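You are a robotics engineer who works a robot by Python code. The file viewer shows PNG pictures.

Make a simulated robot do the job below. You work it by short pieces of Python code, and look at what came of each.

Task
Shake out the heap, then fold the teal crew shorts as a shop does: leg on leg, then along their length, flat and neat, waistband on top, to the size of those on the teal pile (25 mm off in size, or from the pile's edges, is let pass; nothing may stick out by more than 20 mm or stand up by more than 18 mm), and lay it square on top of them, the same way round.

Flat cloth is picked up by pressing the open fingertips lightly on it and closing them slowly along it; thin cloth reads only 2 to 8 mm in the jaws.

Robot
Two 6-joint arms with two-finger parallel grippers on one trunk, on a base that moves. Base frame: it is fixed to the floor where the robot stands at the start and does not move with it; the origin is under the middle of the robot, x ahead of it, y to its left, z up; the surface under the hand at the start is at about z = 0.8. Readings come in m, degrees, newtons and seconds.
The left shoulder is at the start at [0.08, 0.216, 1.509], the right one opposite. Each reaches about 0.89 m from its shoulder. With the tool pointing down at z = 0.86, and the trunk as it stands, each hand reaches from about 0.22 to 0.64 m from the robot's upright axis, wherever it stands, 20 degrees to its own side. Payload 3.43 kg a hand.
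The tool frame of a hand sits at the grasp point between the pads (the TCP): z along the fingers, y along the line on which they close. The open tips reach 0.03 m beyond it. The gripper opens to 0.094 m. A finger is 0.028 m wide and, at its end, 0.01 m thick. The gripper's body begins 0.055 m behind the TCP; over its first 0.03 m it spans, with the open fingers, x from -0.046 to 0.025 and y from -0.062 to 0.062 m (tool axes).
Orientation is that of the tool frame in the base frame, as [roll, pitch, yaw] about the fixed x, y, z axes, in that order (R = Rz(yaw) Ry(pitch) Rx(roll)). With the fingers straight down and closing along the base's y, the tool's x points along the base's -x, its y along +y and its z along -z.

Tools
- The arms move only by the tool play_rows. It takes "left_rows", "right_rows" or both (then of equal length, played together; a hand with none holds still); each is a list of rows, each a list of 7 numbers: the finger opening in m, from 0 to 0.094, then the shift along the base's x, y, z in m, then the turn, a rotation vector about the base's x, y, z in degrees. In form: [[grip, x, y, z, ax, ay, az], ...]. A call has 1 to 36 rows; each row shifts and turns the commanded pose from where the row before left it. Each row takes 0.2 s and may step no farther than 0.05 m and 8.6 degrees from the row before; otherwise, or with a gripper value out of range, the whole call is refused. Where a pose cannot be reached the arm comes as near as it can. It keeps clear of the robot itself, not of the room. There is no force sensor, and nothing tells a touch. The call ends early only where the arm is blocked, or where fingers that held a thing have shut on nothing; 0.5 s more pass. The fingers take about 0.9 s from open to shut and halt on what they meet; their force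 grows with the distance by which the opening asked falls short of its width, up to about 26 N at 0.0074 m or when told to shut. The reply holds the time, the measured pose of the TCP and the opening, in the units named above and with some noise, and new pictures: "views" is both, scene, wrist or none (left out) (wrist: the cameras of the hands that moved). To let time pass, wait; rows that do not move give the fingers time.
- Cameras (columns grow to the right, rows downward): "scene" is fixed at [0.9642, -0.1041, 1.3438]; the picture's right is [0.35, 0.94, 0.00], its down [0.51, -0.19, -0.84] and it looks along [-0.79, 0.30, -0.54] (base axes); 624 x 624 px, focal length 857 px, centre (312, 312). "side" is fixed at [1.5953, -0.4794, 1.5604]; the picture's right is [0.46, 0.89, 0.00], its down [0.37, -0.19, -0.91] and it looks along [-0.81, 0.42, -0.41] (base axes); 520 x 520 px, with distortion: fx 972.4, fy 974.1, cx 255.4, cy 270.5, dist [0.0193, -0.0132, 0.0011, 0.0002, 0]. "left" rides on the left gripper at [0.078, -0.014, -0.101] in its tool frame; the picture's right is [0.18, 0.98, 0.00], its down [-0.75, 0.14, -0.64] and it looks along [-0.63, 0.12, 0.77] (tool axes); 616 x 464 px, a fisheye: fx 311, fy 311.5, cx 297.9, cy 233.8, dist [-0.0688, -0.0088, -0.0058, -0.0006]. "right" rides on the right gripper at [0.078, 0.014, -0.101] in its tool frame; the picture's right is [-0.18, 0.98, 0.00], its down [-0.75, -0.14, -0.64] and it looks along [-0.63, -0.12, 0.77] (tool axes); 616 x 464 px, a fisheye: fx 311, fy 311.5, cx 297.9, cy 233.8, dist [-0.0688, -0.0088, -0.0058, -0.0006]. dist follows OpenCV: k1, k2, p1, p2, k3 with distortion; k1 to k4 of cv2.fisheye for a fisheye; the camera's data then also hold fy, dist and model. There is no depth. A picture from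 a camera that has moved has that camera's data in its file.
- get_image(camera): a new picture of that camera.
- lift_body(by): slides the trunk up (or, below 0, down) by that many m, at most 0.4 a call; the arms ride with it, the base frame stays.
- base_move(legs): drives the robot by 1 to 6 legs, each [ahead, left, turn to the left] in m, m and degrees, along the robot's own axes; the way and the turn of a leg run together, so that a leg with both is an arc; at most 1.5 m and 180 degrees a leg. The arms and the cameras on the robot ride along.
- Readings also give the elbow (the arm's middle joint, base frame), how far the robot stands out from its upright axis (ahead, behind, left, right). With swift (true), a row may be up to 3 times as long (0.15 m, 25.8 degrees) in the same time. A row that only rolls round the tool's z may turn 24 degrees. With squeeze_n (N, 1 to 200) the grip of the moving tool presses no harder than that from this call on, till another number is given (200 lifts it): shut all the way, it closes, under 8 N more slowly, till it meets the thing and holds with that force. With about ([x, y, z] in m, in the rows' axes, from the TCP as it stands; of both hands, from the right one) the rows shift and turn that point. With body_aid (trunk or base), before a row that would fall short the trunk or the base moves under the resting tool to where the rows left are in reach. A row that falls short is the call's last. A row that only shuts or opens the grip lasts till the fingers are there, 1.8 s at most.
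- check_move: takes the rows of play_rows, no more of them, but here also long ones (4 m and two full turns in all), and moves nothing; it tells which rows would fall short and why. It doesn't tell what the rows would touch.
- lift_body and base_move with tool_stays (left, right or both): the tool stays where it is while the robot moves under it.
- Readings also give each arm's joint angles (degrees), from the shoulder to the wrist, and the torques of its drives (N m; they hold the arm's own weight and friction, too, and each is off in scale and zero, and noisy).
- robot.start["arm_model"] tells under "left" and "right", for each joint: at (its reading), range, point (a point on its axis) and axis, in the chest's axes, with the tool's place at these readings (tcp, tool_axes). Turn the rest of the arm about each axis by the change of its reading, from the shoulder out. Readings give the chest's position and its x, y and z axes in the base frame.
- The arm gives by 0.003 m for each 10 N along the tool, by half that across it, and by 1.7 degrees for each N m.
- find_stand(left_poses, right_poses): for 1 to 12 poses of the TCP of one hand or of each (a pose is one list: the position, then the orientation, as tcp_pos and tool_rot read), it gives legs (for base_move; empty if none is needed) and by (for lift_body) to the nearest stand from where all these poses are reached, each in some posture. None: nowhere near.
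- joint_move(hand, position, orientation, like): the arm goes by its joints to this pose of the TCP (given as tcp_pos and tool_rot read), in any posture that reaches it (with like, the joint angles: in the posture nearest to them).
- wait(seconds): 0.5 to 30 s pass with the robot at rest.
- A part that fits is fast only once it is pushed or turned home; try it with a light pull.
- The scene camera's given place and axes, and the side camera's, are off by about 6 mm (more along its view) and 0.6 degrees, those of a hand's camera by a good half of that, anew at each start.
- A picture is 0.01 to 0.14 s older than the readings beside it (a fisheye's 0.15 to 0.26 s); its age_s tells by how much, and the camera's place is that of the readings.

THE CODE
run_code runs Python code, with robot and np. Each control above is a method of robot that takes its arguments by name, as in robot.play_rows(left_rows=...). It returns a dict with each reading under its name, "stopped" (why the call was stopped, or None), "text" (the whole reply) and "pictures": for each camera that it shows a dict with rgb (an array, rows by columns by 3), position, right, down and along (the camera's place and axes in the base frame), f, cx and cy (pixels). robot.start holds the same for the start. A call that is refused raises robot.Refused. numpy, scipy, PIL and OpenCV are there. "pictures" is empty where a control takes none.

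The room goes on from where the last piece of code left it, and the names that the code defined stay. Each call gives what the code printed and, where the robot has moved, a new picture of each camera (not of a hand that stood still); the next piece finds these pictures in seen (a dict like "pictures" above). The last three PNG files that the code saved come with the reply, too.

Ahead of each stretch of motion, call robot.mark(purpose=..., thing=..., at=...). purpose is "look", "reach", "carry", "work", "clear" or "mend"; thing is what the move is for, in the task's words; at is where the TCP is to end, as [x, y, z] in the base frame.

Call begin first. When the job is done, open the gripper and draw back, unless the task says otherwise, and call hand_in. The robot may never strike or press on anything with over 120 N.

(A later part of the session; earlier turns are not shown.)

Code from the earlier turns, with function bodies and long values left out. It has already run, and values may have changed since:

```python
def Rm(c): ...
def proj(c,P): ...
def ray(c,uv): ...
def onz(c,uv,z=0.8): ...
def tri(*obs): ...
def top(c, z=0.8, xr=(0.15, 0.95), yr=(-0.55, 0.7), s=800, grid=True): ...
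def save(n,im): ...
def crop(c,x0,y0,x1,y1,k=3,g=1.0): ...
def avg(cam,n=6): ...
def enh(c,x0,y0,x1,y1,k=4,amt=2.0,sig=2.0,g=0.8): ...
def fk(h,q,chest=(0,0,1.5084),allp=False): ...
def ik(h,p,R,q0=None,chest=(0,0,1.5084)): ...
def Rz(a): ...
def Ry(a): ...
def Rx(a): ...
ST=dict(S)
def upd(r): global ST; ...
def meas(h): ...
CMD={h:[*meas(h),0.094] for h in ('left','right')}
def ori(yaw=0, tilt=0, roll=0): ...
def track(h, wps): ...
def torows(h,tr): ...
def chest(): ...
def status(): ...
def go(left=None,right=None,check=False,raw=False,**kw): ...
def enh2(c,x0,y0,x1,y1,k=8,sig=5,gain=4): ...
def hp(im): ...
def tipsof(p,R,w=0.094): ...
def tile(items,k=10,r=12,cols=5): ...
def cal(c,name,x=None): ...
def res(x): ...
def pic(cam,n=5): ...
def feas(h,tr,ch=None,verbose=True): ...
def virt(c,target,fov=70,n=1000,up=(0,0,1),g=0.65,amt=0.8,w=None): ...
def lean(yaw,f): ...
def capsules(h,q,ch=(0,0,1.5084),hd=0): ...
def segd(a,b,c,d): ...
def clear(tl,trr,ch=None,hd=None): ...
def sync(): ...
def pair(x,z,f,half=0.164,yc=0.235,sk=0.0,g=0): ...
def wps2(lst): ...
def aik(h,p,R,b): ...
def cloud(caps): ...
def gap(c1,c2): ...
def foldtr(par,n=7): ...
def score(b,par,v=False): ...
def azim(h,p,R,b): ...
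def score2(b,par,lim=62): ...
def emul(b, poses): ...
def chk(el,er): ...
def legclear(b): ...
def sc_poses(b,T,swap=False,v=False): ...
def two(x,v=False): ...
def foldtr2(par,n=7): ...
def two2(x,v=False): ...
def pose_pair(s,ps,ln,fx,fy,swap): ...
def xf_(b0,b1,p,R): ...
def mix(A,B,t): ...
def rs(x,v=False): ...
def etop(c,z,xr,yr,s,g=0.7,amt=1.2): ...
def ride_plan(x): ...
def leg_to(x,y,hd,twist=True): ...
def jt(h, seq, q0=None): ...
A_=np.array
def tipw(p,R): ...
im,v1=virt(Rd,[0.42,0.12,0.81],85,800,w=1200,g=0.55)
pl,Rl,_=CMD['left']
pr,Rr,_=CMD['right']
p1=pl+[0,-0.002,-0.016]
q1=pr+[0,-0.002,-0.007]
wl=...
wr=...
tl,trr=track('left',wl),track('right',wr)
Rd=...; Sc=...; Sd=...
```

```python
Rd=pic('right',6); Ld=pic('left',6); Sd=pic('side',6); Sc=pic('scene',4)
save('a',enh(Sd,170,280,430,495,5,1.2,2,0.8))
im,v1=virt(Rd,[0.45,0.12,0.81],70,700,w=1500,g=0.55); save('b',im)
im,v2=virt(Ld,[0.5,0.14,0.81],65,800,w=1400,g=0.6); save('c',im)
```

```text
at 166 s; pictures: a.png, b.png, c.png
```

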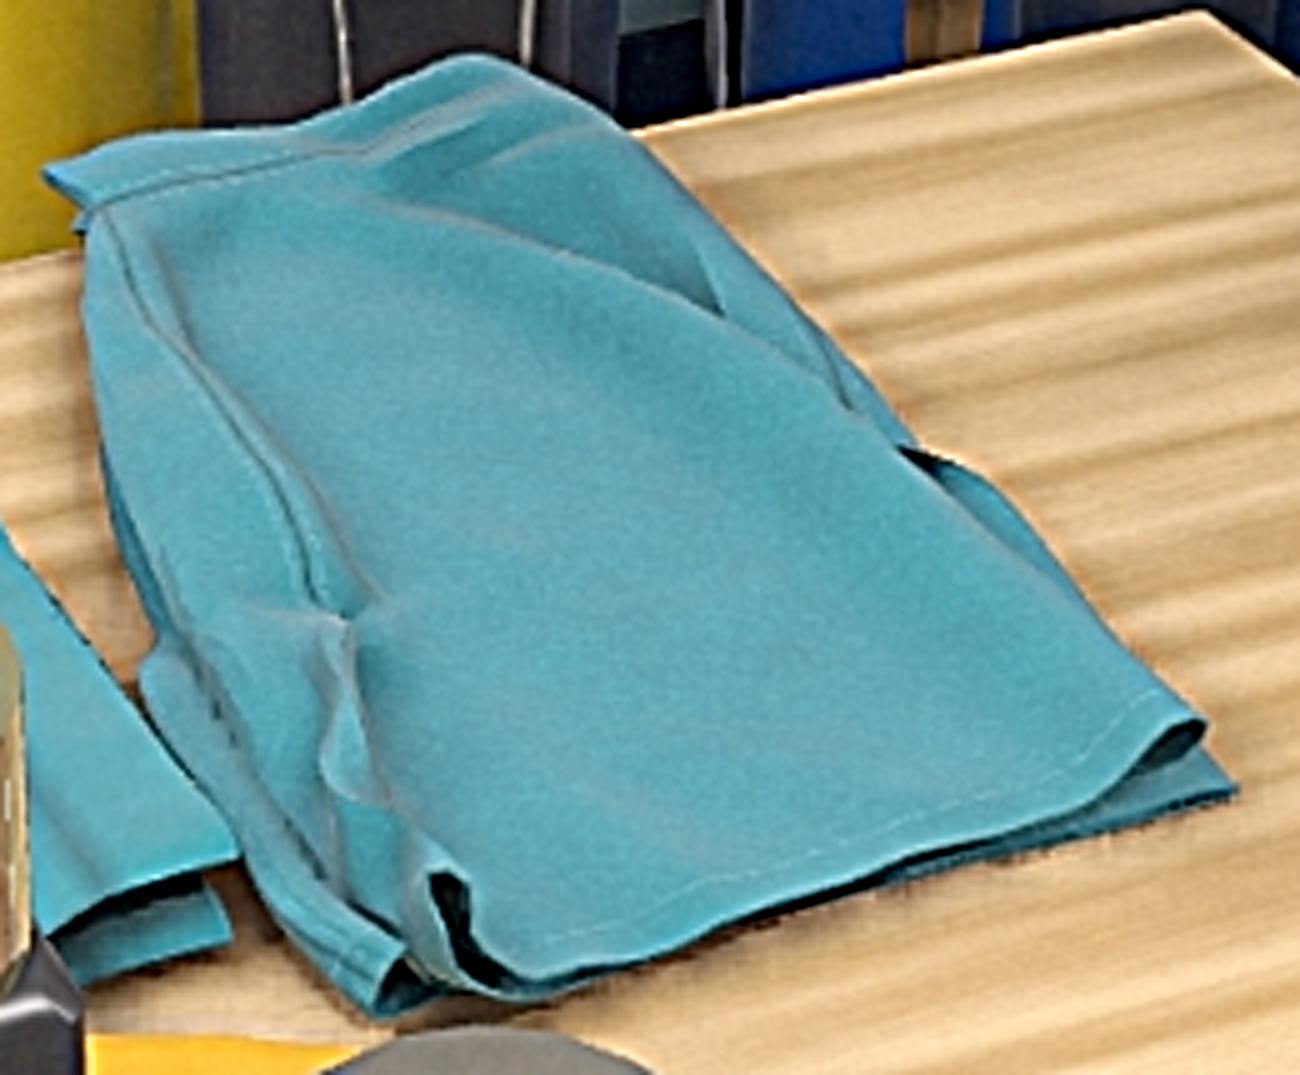

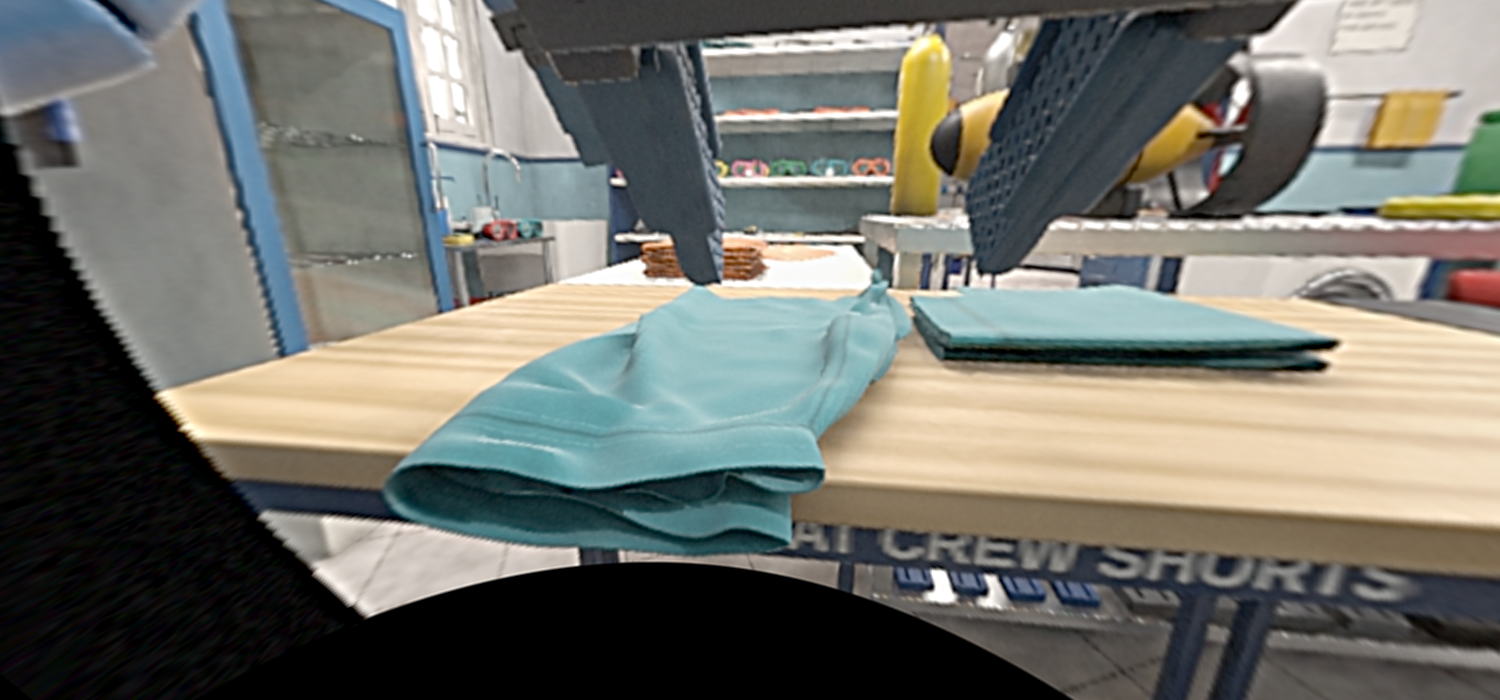

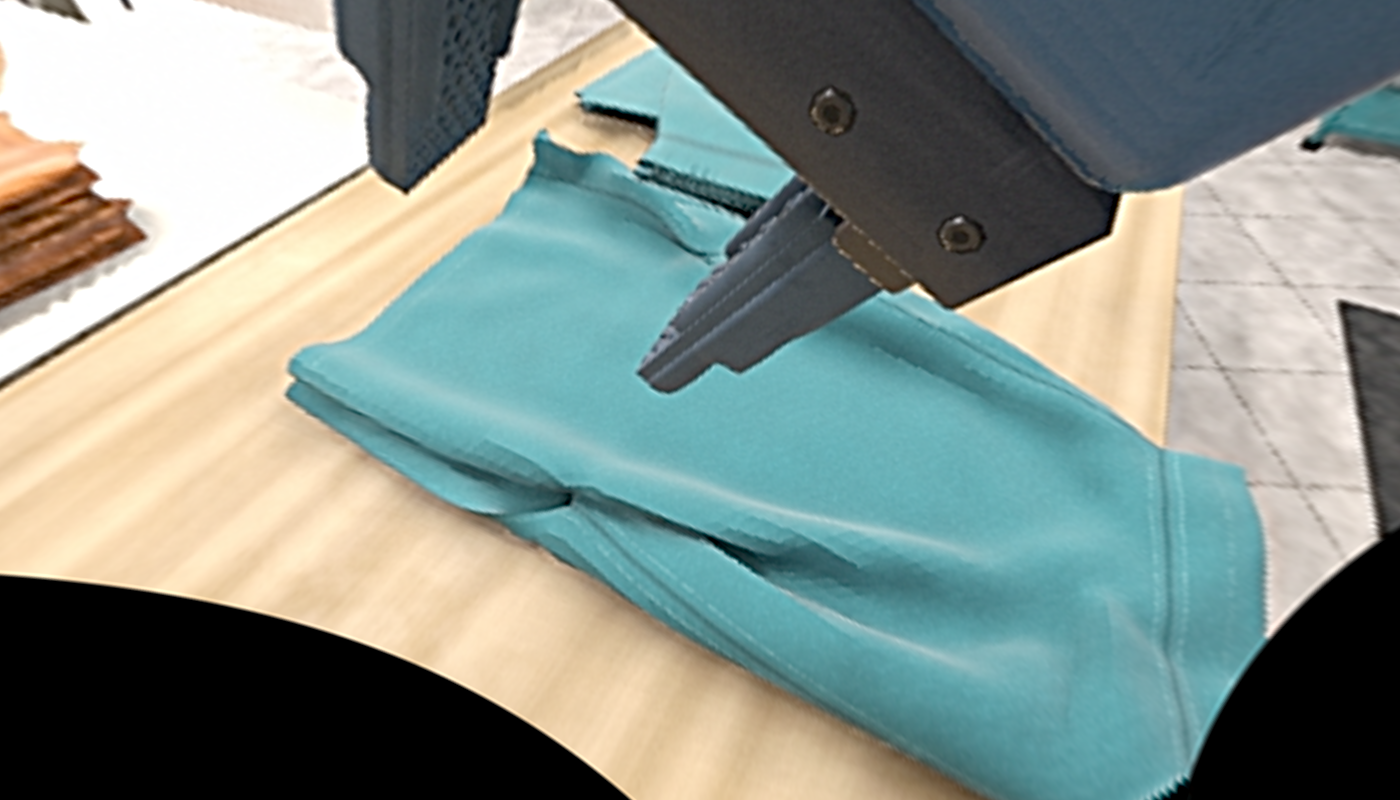

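```python
sync()
Rk=Rz(-10)@Rx(-15)@ori(-90,0)
wl=[(7,[0.594,0.095,0.885],Rk,0.094),(3,[0.594,0.078,0.8465],Rk,0.094),(6,[0.582,0.008,0.849],Rk,0.094),(2,[0.580,0.002,0.875],Rk,0.094),(5,[0.55,0.09,0.96],Rz(-10)@Rx(-12)@lean(-90,12),0.08)]
tl=track('left',wl); go(left=wl,check=True)
if feas('left',tl)<3:
    robot.mark(purpose='work',thing='smooth the curled edge of the teal crew shorts',at=[0.582,0.008,0.849])
    r=go(left=wl)
    Rd=pic('right',3); Ld=pic('left',3); Sd=pic('side',3); Sc=pic('scene',3)
    im,v1=virt(Rd,[0.45,0.12,0.81],50,600,w=1500,g=0.55); save('a',im); save('b',etop(Ld,0.815,(0.25,0.8),(-0.12,0.3),1700))
```

```text
left rows 23 max step 0.045 turn 5.3
every row is in reach
left worst 0.0 min [   1.   10.    0.   39.   -8. -106.  -67.] max [  9.  49.   0. 125.  14. -80. -58.] maxstep [ 1.  5.  0. 10.  4.  5.  2.]
left pos [0.5504 0.09   0.9595] rot [167.8, 11.9, 79.9] grip 0.0794 err mm [ 0.4  0.  -0.5] q [2.9, 30.0, 0.0, 91.6, 5.5, -105.6, -59.1]
right pos [0.1964 0.0703 0.9281] rot [-175.7, 55.1, -174.7] grip 0.0707 err mm [ 0.1  0.  -0.1] q [-27.1, -24.0, 0.0, 135.4, 12.4, -58.2, -17.5]
t 171.4 chest [-0.0871, 0.3298, 1.3096] base [-0.0719, 0.3398, -40.4]
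at 171 s; pictures: scene, left, side, a.png, b.png
```

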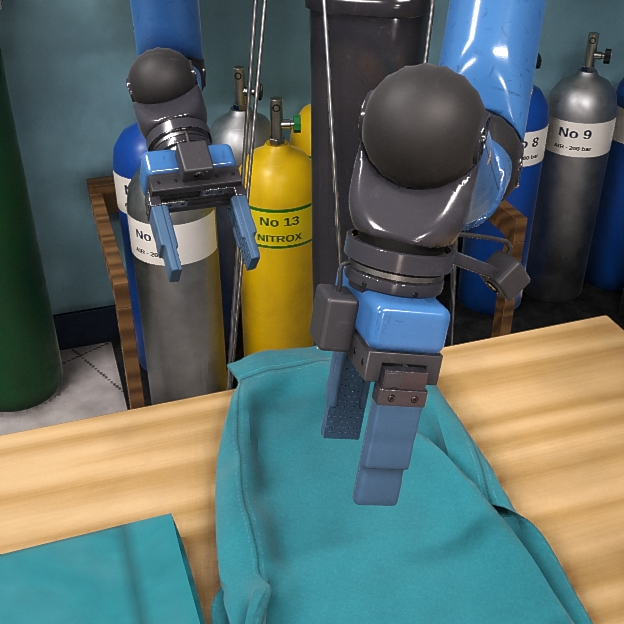

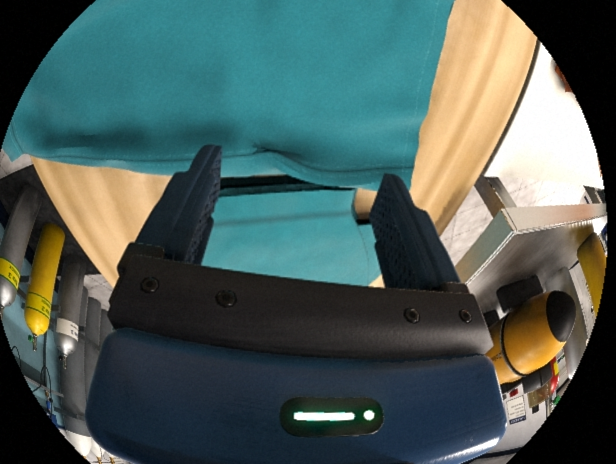

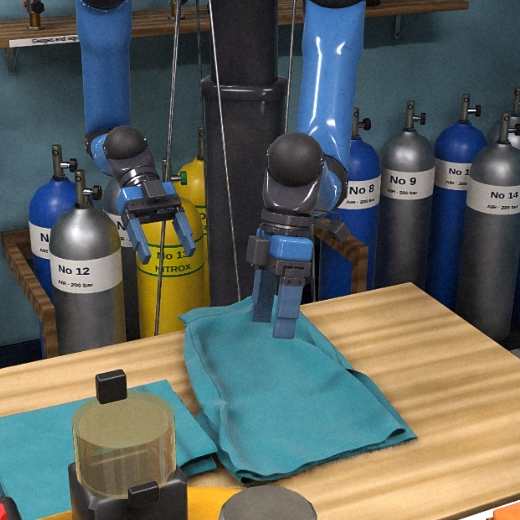

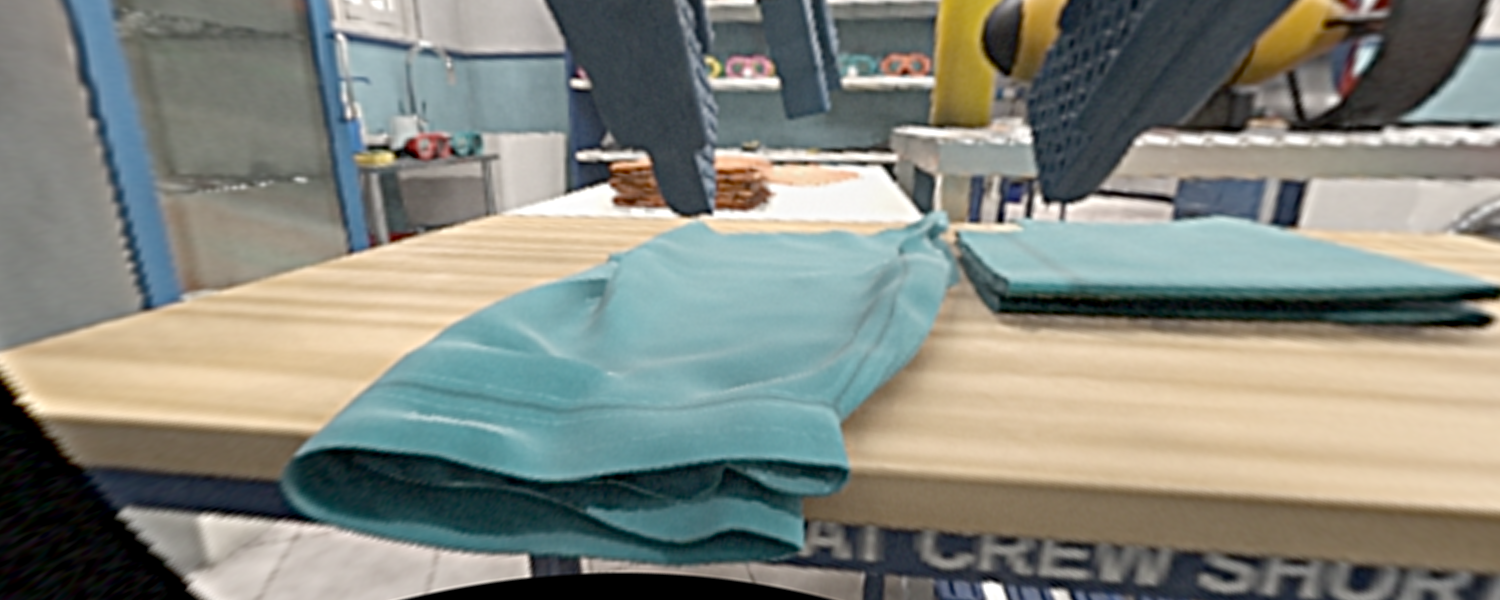

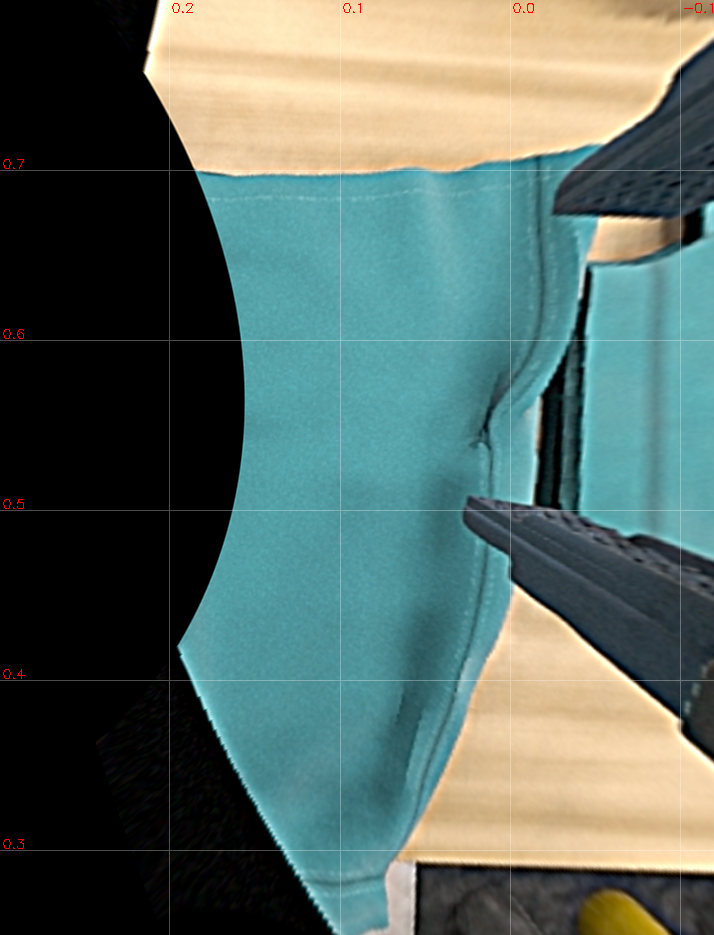

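```python
print('tank12',tri((Sc,(162,111)),(Sd,(79,171))),'rack',tri((Sc,(88,180)),(Sd,(3,233))), 'rack foot',onz(Sc,(135,408),0.0), onz(Sd,(50,358),0))
def duo(x,z,f,toe,yl=0.240,yr=0.097):
    return (A_([x,yl,z]),Ry(-f)@Rx(-toe)@ori(-90,0)),(A_([x,yr,z]),Ry(-f)@Rx(toe)@ori(90,0))
def scd(b,D,v=False):
    ms=[]
    for (pl,Rl),(pr,Rr) in D:
        m1,c1,d1=aik('left',pl,Rl,b); m2,c2,d2=aik('right',pr,Rr,b)
        ms.append((m1,m2,gap(c1,c2),azim('left',pl,Rl,b),azim('right',pr,Rr,b)))
    if v: print(np.round(ms,3))
    return ms
for dz in (0,-0.06,-0.12):
  for toe in (10,20):
    print('dz',dz,'toe',toe); scd([-0.135,0.168,0,dz],[duo(0.205,0.805,65,toe),duo(0.25,0.815,65,toe),duo(0.17,1.075,45,toe),duo(0.17,1.075,60,toe),duo(0.19,1.10,55,toe),duo(0.35,1.02,28,toe),duo(0.475,0.86,-3,toe)],True)
```

```text
tank12 (array([-0.66535233,  0.18945664,  0.76884668]), [0.0024553727387027695, 0.0024553727387029655]) rack (array([-1.02054773,  0.05805315,  0.49495893]), [0.0025883124744583335, 0.0025883124744580203]) rack foot [-0.73930395  0.06556096  0.        ] [-1.12965351  0.18295019  0.        ]
dz 0 toe 10
[[ 3.3000e-02  3.4000e-02  8.1000e-02  5.4362e+01  5.4612e+01]
 [ 4.8000e-02  4.8000e-02  8.1000e-02  4.1417e+01  4.1679e+01]
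 [ 2.4000e-02  2.4000e-02  8.1000e-02  5.2576e+01  5.2831e+01]
 [ 1.9000e-02  2.0000e-02  8.1000e-02  6.4913e+01  6.5115e+01]
 [ 2.5000e-02  2.5000e-02  8.1000e-02  5.3463e+01  5.3715e+01]
 [ 1.0500e-01  1.0500e-01  8.1000e-02  1.9172e+01  1.9337e+01]
 [-3.2000e-02 -3.2000e-02  8.1000e-02  1.1290e+01  1.1392e+01]]
dz 0 toe 20
[[ 1.3000e-02  1.4000e-02  8.5000e-02  4.0576e+01  4.0959e+01]
 [ 4.8000e-02  4.8000e-02  8.5000e-02  2.9326e+01  2.9658e+01]
 [ 1.6000e-02  1.6000e-02  8.5000e-02  3.9488e+01  3.9868e+01]
 [-6.0000e-03 -5.0000e-03  8.5000e-02  5.1444e+01  5.1820e+01]
 [ 1.4000e-02  1.5000e-02  8.5000e-02  3.9992e+01  4.0374e+01]
 [ 1.0600e-01  1.0600e-01  8.5000e-02  1.3133e+01  1.3305e+01]
 [-3.3000e-02 -3.3000e-02  8.5000e-02  7.7430e+00  7.8470e+00]]
dz -0.06 toe 10
[[ 3.3000e-02  3.4000e-02  8.1000e-02  5.4362e+01  5.4612e+01]
 [ 6.3000e-02  6.4000e-02  8.1000e-02  4.1417e+01  4.1679e+01]
 [-6.0000e-03 -6.0000e-03  8.1000e-02  5.2576e+01  5.2831e+01]
 [ 1.1000e-02  1.1000e-02  8.1000e-02  6.4913e+01  6.5115e+01]
 [-5.0000e-03 -5.0000e-03  8.1000e-02  5.3463e+01  5.3715e+01]
 [ 7.6000e-02  7.6000e-02  8.1000e-02  1.9172e+01  1.9337e+01]
 [ 4.0000e-03  4.0000e-03  8.1000e-02  1.1290e+01  1.1392e+01]]
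dz -0.06 toe 20
[[ 1.3000e-02  1.4000e-02  8.5000e-02  4.0576e+01  4.0959e+01]
 [ 5.0000e-02  5.1000e-02  8.5000e-02  2.9326e+01  2.9658e+01]
 [-8.0000e-03 -8.0000e-03  8.5000e-02  3.9488e+01  3.9868e+01]
 [-6.0000e-03 -5.0000e-03  8.5000e-02  5.1444e+01  5.1820e+01]
 [-8.0000e-03 -8.0000e-03  8.5000e-02  3.9992e+01  4.0374e+01]
 [ 8.0000e-02  8.0000e-02  8.5000e-02  1.3133e+01  1.3305e+01]
 [ 4.0000e-03  4.0000e-03  8.5000e-02  7.7430e+00  7.8470e+00]]
dz -0.12 toe 10
[[ 3.3000e-02  3.4000e-02  8.1000e-02  5.4362e+01  5.4612e+01]
 [ 6.3000e-02  6.4000e-02  8.1000e-02  4.1417e+01  4.1679e+01]
 [-3.3000e-02 -3.3000e-02  8.1000e-02  5.2576e+01  5.2831e+01]
 [-1.9000e-02 -1.9000e-02  8.1000e-02  6.4913e+01  6.5115e+01]
 [-3.3000e-02 -3.2000e-02  8.1000e-02  5.3463e+01  5.3715e+01]
 [ 4.2000e-02  4.2000e-02  8.1000e-02  1.9172e+01  1.9337e+01]
 [ 3.7000e-02  3.7000e-02  8.1000e-02  1.1290e+01  1.1392e+01]]
dz -0.12 toe 20
[[ 1.3000e-02  1.4000e-02  8.5000e-02  4.0576e+01  4.0959e+01]
 [ 5.0000e-02  5.1000e-02  8.5000e-02  2.9326e+01  2.9658e+01]
 [-3.7000e-02 -3.6000e-02  8.5000e-02  3.9488e+01  3.9868e+01]
 [-2.3000e-02 -2.3000e-02  8.5000e-02  5.1444e+01  5.1820e+01]
 [-3.7000e-02 -3.6000e-02  8.5000e-02  3.9992e+01  4.0374e+01]
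 [ 5.2000e-02  5.2000e-02  8.5000e-02  1.3133e+01  1.3305e+01]
 [ 3.7000e-02  3.7000e-02  8.5000e-02  7.7430e+00  7.8470e+00]]
at 171 s; pictures: none, as the robot has not moved
```

```python
import inspect, time
status()
cs=pic('scene',4); cd=pic('side',4)
from PIL import Image
save('a.png',cs['rgb']); save('b.png',cd['rgb'])
```

```text
left pos [0.5504 0.09   0.9595] rot [167.8, 11.9, 79.9] grip 0.0794 err mm [ 0.4  0.  -0.5] q [2.9, 30.0, 0.0, 91.6, 5.5, -105.6, -59.1]
right pos [0.1964 0.0703 0.9281] rot [-175.7, 55.1, -174.7] grip 0.0707 err mm [ 0.1  0.  -0.1] q [-27.1, -24.0, 0.0, 135.4, 12.4, -58.2, -17.5]
t 171.4 chest [-0.0871, 0.3298, 1.3096] base [-0.0719, 0.3398, -40.4]
at 171 s; pictures: a.png.png, b.png.png
```

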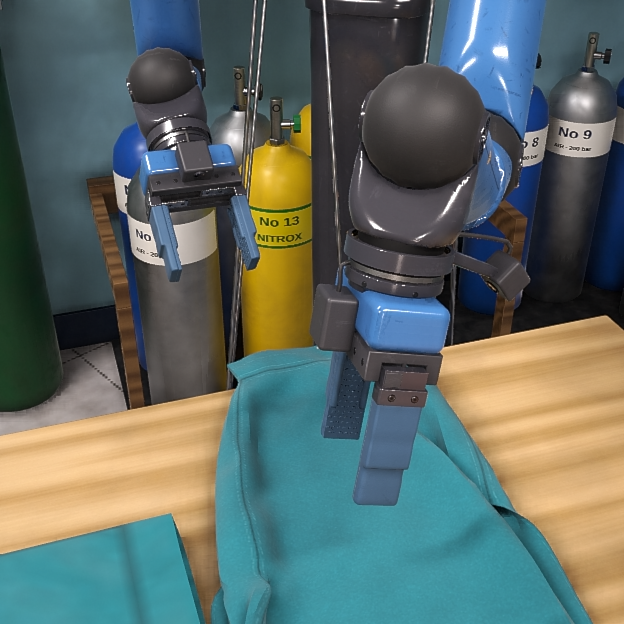

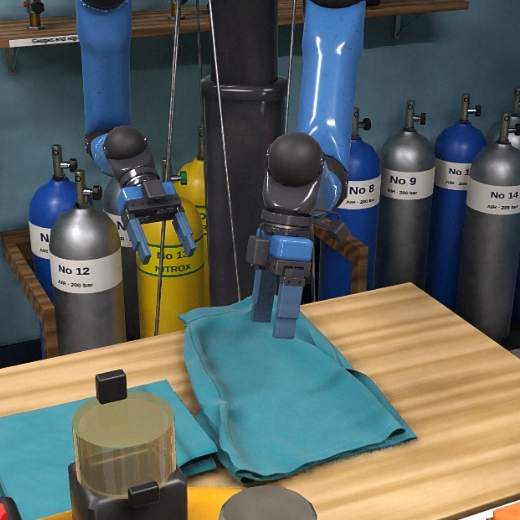

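```python
cl=pic('left',4); cr=pic('right',4)
save('a',etop(cd,0.815,(0.18,0.82),(-0.38,0.36),1200))
save('b',cl['rgb']); save('c',cr['rgb'])
import dis
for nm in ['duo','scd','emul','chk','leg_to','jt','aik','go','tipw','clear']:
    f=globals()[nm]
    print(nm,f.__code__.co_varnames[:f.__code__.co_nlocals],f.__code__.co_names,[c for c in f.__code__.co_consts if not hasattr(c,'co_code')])
```

```text
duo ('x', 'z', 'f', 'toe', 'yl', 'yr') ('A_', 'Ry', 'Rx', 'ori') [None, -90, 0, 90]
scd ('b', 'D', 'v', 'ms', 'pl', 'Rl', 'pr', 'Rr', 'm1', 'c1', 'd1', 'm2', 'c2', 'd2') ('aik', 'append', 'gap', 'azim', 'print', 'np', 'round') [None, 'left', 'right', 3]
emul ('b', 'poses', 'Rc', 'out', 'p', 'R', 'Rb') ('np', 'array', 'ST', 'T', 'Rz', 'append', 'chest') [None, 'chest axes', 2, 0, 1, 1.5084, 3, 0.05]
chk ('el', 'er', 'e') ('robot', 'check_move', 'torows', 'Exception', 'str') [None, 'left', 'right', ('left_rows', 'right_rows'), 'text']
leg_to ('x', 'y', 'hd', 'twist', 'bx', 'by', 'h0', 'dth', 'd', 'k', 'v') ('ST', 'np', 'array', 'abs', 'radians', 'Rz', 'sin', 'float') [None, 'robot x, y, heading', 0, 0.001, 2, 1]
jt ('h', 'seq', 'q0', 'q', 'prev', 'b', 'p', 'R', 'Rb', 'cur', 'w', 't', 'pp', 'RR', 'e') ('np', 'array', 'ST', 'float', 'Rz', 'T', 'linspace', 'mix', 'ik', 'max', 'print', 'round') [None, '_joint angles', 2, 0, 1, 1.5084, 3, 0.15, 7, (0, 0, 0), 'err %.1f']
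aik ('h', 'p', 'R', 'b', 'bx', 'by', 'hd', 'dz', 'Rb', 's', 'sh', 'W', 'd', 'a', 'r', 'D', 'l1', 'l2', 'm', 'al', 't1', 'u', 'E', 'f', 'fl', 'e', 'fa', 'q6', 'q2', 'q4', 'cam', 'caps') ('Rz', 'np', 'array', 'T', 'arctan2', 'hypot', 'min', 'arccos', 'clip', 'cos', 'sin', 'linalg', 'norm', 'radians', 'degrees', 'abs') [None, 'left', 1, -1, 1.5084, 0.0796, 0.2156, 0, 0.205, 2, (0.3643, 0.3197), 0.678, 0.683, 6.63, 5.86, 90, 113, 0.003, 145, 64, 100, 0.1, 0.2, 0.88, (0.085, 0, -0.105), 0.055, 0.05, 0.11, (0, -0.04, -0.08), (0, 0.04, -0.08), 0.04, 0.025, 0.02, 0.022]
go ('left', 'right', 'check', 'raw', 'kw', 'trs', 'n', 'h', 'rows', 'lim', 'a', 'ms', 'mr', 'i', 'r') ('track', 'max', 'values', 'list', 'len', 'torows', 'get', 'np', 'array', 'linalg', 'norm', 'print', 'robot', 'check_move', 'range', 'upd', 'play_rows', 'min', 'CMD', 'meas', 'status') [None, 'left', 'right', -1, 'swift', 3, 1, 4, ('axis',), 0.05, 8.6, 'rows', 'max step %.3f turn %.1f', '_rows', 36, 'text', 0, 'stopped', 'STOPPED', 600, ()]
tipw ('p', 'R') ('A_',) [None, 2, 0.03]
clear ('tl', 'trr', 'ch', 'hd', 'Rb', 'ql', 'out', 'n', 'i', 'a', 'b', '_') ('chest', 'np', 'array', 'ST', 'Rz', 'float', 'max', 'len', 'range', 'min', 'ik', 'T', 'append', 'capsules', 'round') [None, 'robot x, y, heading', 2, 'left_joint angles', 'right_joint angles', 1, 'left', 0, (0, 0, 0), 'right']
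at 171 s; pictures: a.png, b.png, c.png
```

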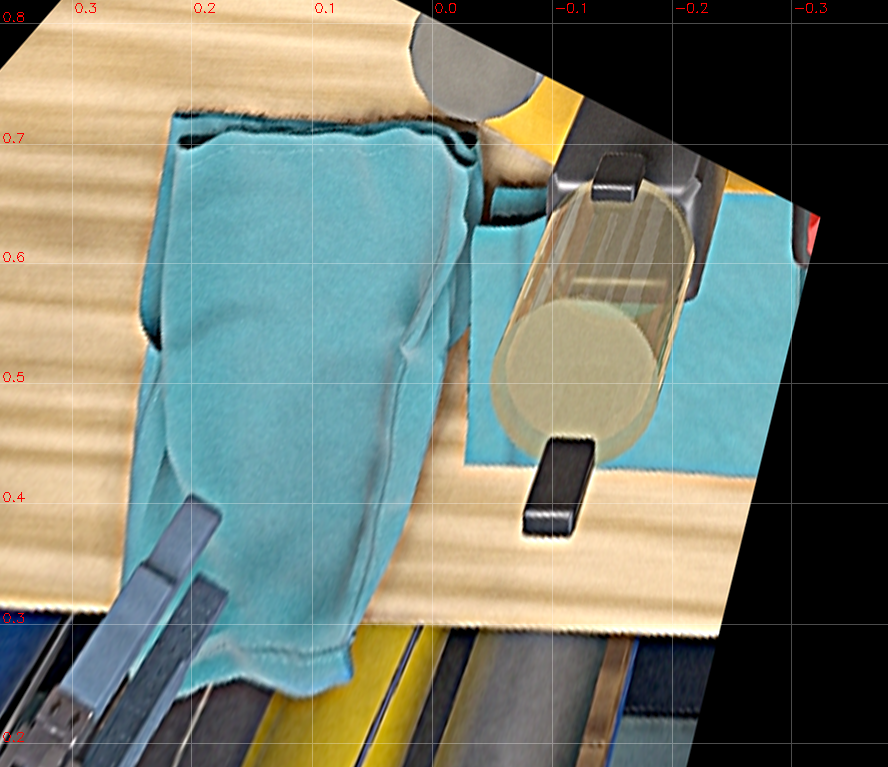

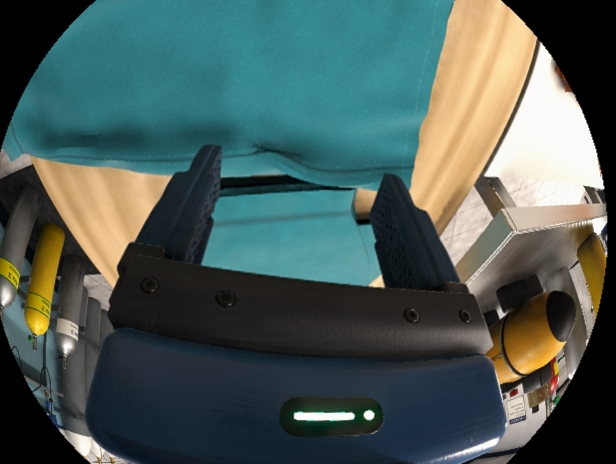

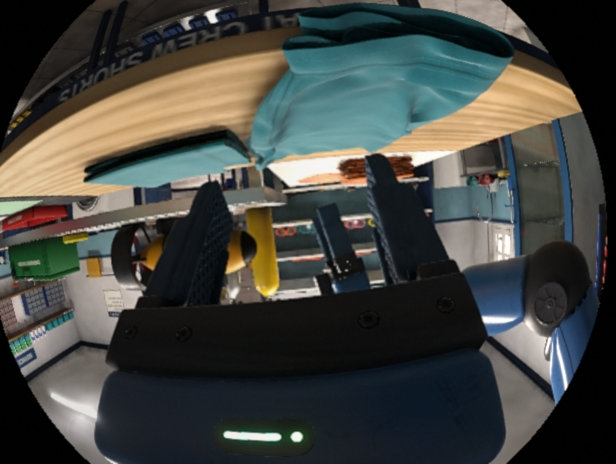

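```python
img,vc=virt(cr,(0.25,0.16,0.80),fov=75,n=1000)
save('a',img)
save('b',enh(cd,150,270,450,500,4,1.5,2.0,0.8))
save('c',enh(cs,150,320,624,624,2,1.5,2.0,0.8))
print(cr['position'])
```

```text
[0.07084516 0.08214932 0.91932469]
at 171 s; pictures: a.png, b.png, c.png
```

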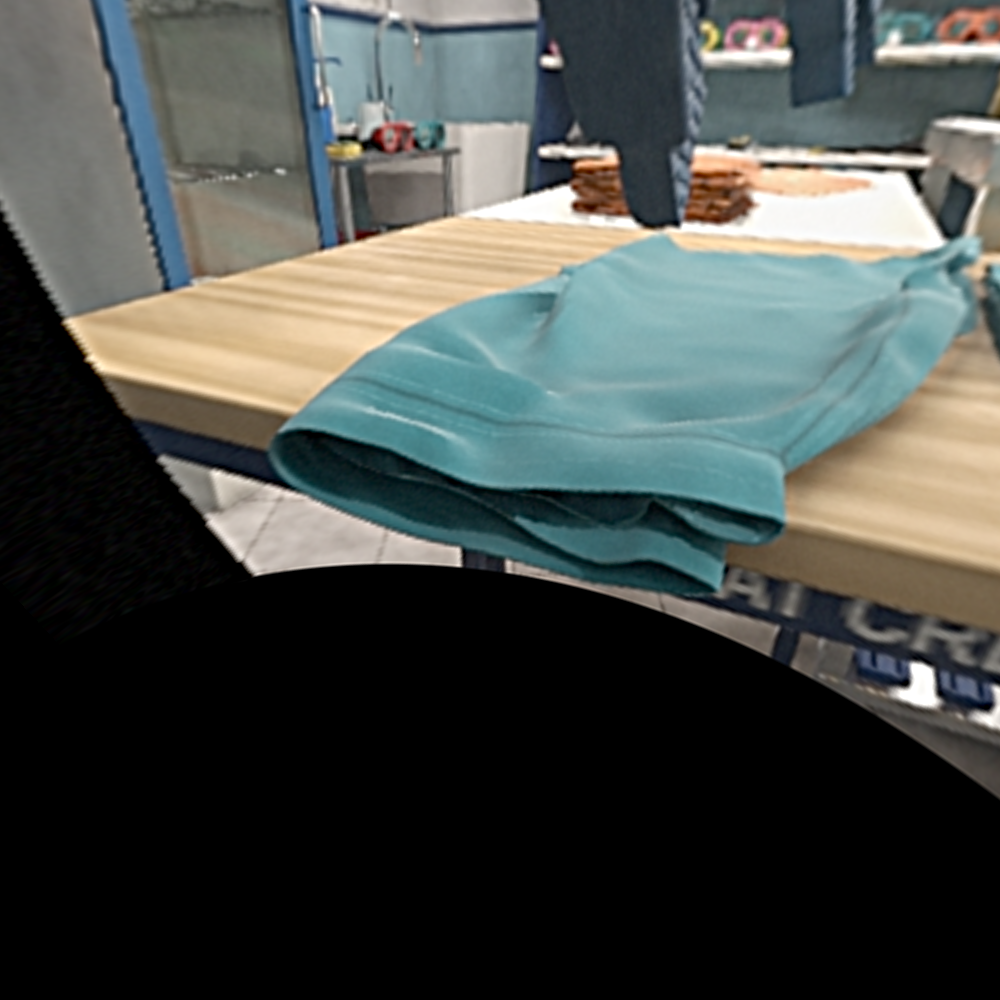

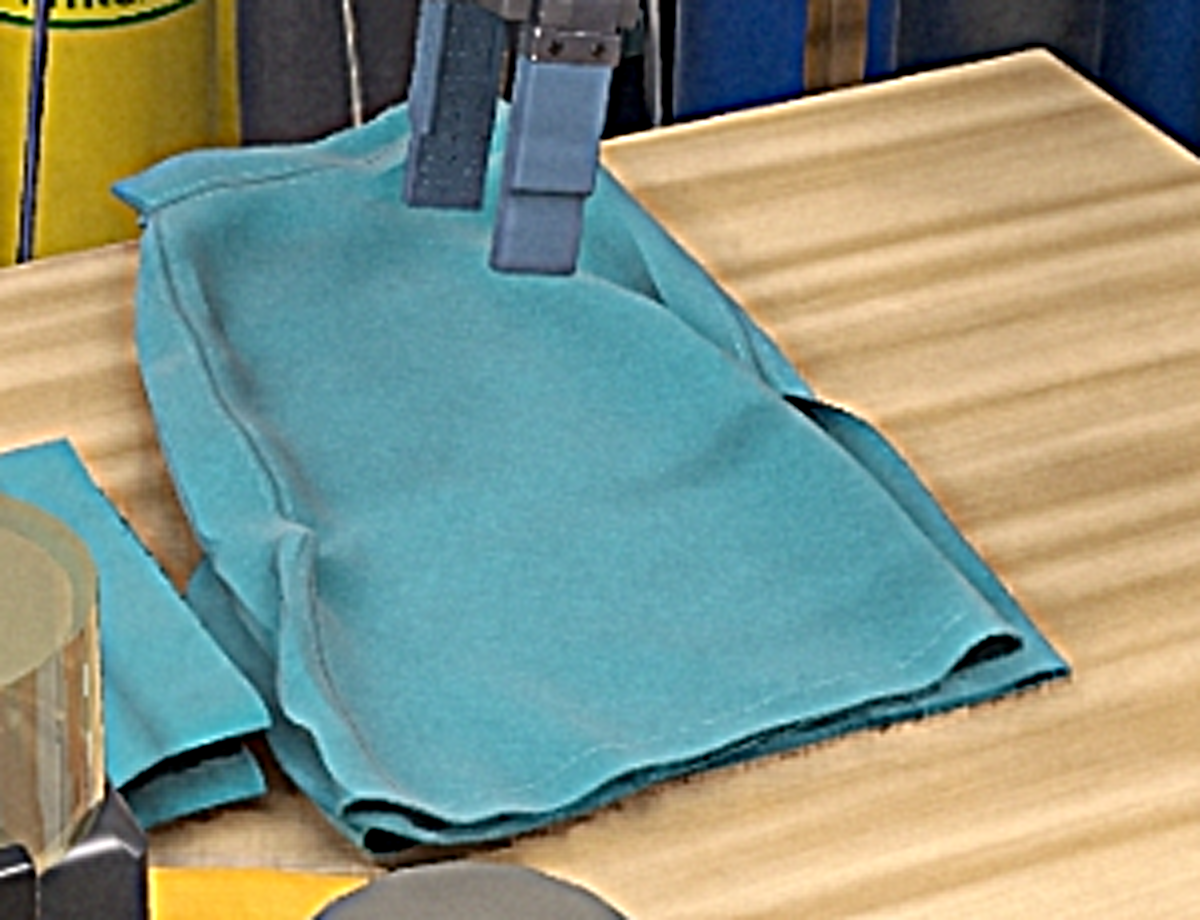

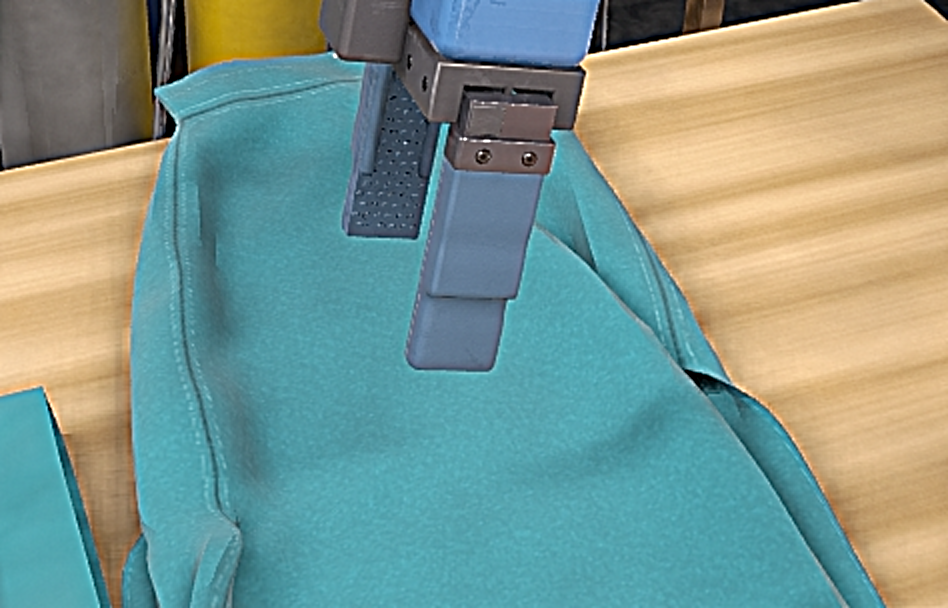

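```python
def onx(c,uv,x):
    d=ray(c,uv); 
    d=d[1] if isinstance(d,tuple) else d
    o=np.array(c['position']); return o+d*(x-o[0])/d[0]
for nm,uv in dict(loopL=(270,452),topL=(300,430),top2=(380,440),top3=(500,478),top4=(650,490),topR=(785,512),botL=(310,492),bot2=(450,550),bot3=(600,588),botR=(722,590)).items():
    print(nm,[np.round(onx(vc,uv,x),3) for x in (0.235,0.25)])
# table edge
for uv in [(70,328),(280,420),(800,505),(1000,555)]:
    print(np.round(onz(vc,uv,0.80),3))
# corner by triangulation
print(tri((vc,(785,512)),(cs,(150+157/2,320+92/2))))
print(tri((vc,(785,512)),(cd,(150+113/4,270+189/4))))
print(leg_to(-0.135,0.168,0))
print({k:ST[k] for k in ST if 'stand' in k or 'out' in k})
```

```text
loopL [array([0.235, 0.247, 0.808]), array([0.25 , 0.262, 0.798])]
topL [array([0.235, 0.231, 0.82 ]), array([0.25 , 0.244, 0.811])]
top2 [array([0.235, 0.197, 0.823]), array([0.25 , 0.208, 0.814])]
top3 [array([0.235, 0.153, 0.818]), array([0.25 , 0.16 , 0.809])]
top4 [array([0.235, 0.107, 0.825]), array([0.25 , 0.109, 0.816])]
topR [array([0.235, 0.071, 0.826]), array([0.25 , 0.07 , 0.818])]
botL [array([0.235, 0.231, 0.795]), array([0.25 , 0.245, 0.783])]
bot2 [array([0.235, 0.173, 0.785]), array([0.25 , 0.181, 0.772])]
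bot3 [array([0.235, 0.118, 0.785]), array([0.25 , 0.122, 0.773])]
botR [array([0.235, 0.082, 0.796]), array([0.25 , 0.082, 0.785])]
[0.331 0.485 0.8  ]
[0.273 0.276 0.8  ]
[0.288 0.063 0.8  ]
[0.282 0.005 0.8  ]
(array([0.25654938, 0.06895259, 0.81404645]), [0.0004981703219580954, 0.0004981703219580771])
(array([0.25607775, 0.06865758, 0.81406437]), [0.0008655691031324255, 0.0008655691031325024])
[0.00010549269854365684, -0.18686860300527386, 40.4]
{'stands out': [0.69, 0.41, 0.37, 0.36], "left joints allow a turn about the tool's z of": [110.0, -230.0], "right joints allow a turn about the tool's z of": [190.0, -150.0]}
at 171 s; pictures: none, as the robot has not moved
```

```python
b=[-0.135,0.168,0,0]
for x,z,f,t in [(0.175,0.81,67,12),(0.25,0.803,67,12),(0.24,0.815,67,12),(0.2,0.95,60,12),(0.17,1.075,50,12),(0.35,1.02,28,12)]:
    print(x,z,f,scd(b,[duo(x,z,f,t)],True))
robot.mark(purpose='reach',thing='waistband of the teal crew shorts',at=[0.24,0.24,0.815])
r=robot.base_move(legs=[leg_to(-0.135,0.168,0)]); upd(r); print(r['stopped'])
sync(); status()
```

```text
[[1.1000e-02 1.2000e-02 8.9000e-02 6.5593e+01 6.5805e+01]]
0.175 0.81 67 [(np.float64(0.010887607958067008), np.float64(0.011799006281033975), np.float64(0.08874057197990708), np.float64(65.59320995654531), np.float64(65.80497729181688))]
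[[3.1000e-02 3.1000e-02 8.9000e-02 3.9888e+01 4.0166e+01]]
0.25 0.803 67 [(np.float64(0.03148132118656244), np.float64(0.03132437941311128), np.float64(0.08874057197990708), np.float64(39.8879393454688), np.float64(40.166003724086906))]
[[ 0.045  0.045  0.089 42.339 42.621]]
0.24 0.815 67 [(np.float64(0.04494013898085192), np.float64(0.04477986146968782), np.float64(0.08874057197990708), np.float64(42.33944346313455), np.float64(42.62065925210109))]
[[3.0000e-02 3.1000e-02 8.9000e-02 5.1009e+01 5.1285e+01]]
0.2 0.95 60 [(np.float64(0.029918120976442503), np.float64(0.030696879705730762), np.float64(0.08874057197990708), np.float64(51.00894304442541), np.float64(51.284776646684634))]
[[2.4000e-02 2.5000e-02 8.9000e-02 5.4588e+01 5.4854e+01]]
0.17 1.075 50 [(np.float64(0.023898145842812607), np.float64(0.024714500961402125), np.float64(0.08874057197990708), np.float64(54.588251348968726), np.float64(54.85445986100837))]
[[ 0.105  0.105  0.089 17.974 18.14 ]]
0.35 1.02 28 [(np.float64(0.10465863047558495), np.float64(0.1048097236775835), np.float64(0.08874057197990708), np.float64(17.97387762019686), np.float64(18.14026790209987))]
None
left pos [0.4991 0.3768 0.9586] rot [167.9, 11.9, 120.2] grip 0.0794 err mm [0. 0. 0.] q [2.3, 29.8, 0.0, 92.5, 5.1, -106.1, -58.7]
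right pos [0.2413 0.1334 0.9275] rot [-175.7, 55.0, -134.5] grip 0.0707 err mm [0. 0. 0.] q [-26.4, -24.8, 0.0, 136.0, 13.3, -57.9, -18.4]
t 174.2 chest [-0.1393, 0.1536, 1.3091] base [-0.1335, 0.161, 0.1]
at 174 s; pictures: scene, right, left, side
```

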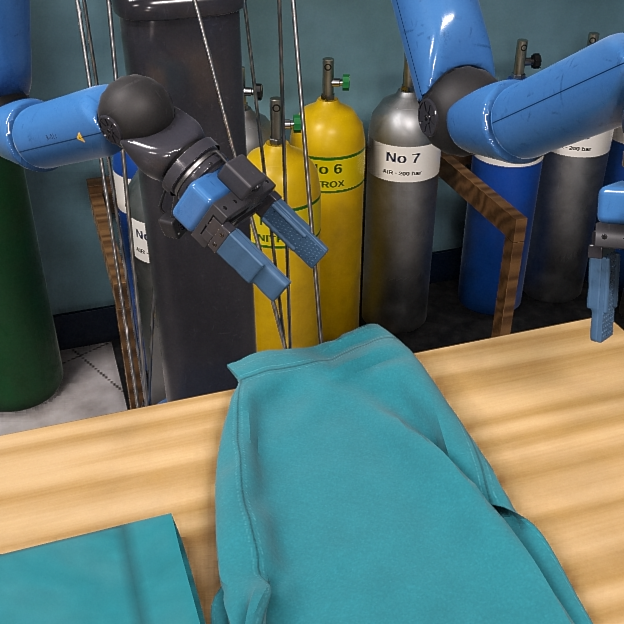

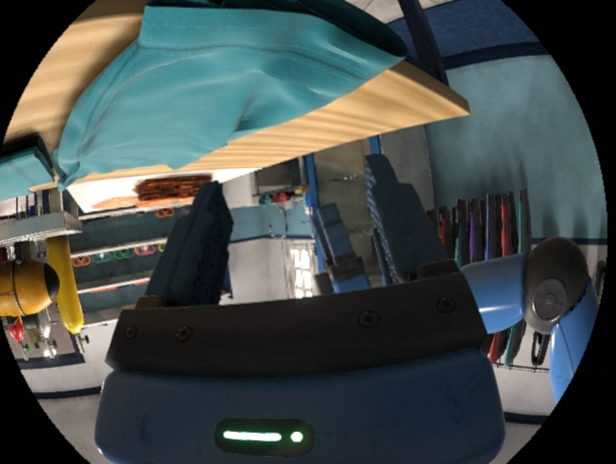

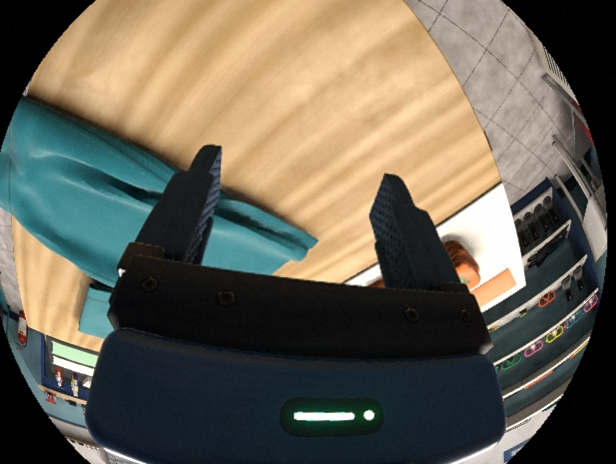

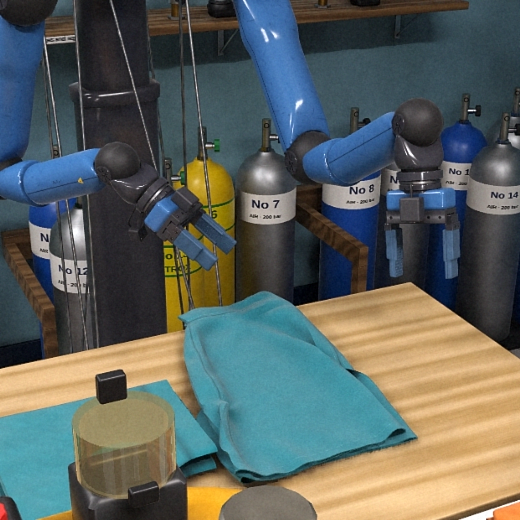

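```python
cs=pic('scene',4); cd=pic('side',4); cl=pic('left',4); cr2=pic('right',4)
img,vl=virt(cl,(0.45,0.2,0.81),fov=110,n=1100); save('a',img)
img,vr2=virt(cr2,(0.27,0.18,0.80),fov=90,n=1000); save('b',img)
save('c',etop(cs,0.80,(0.15,0.65),(-0.1,0.4),1800))
print(cr2['position'],cl['position'])
```

```text
[0.13639275 0.06076677 0.91872598] [0.42134505 0.44085002 1.03669194]
at 174 s; pictures: a.png, b.png, c.png
```

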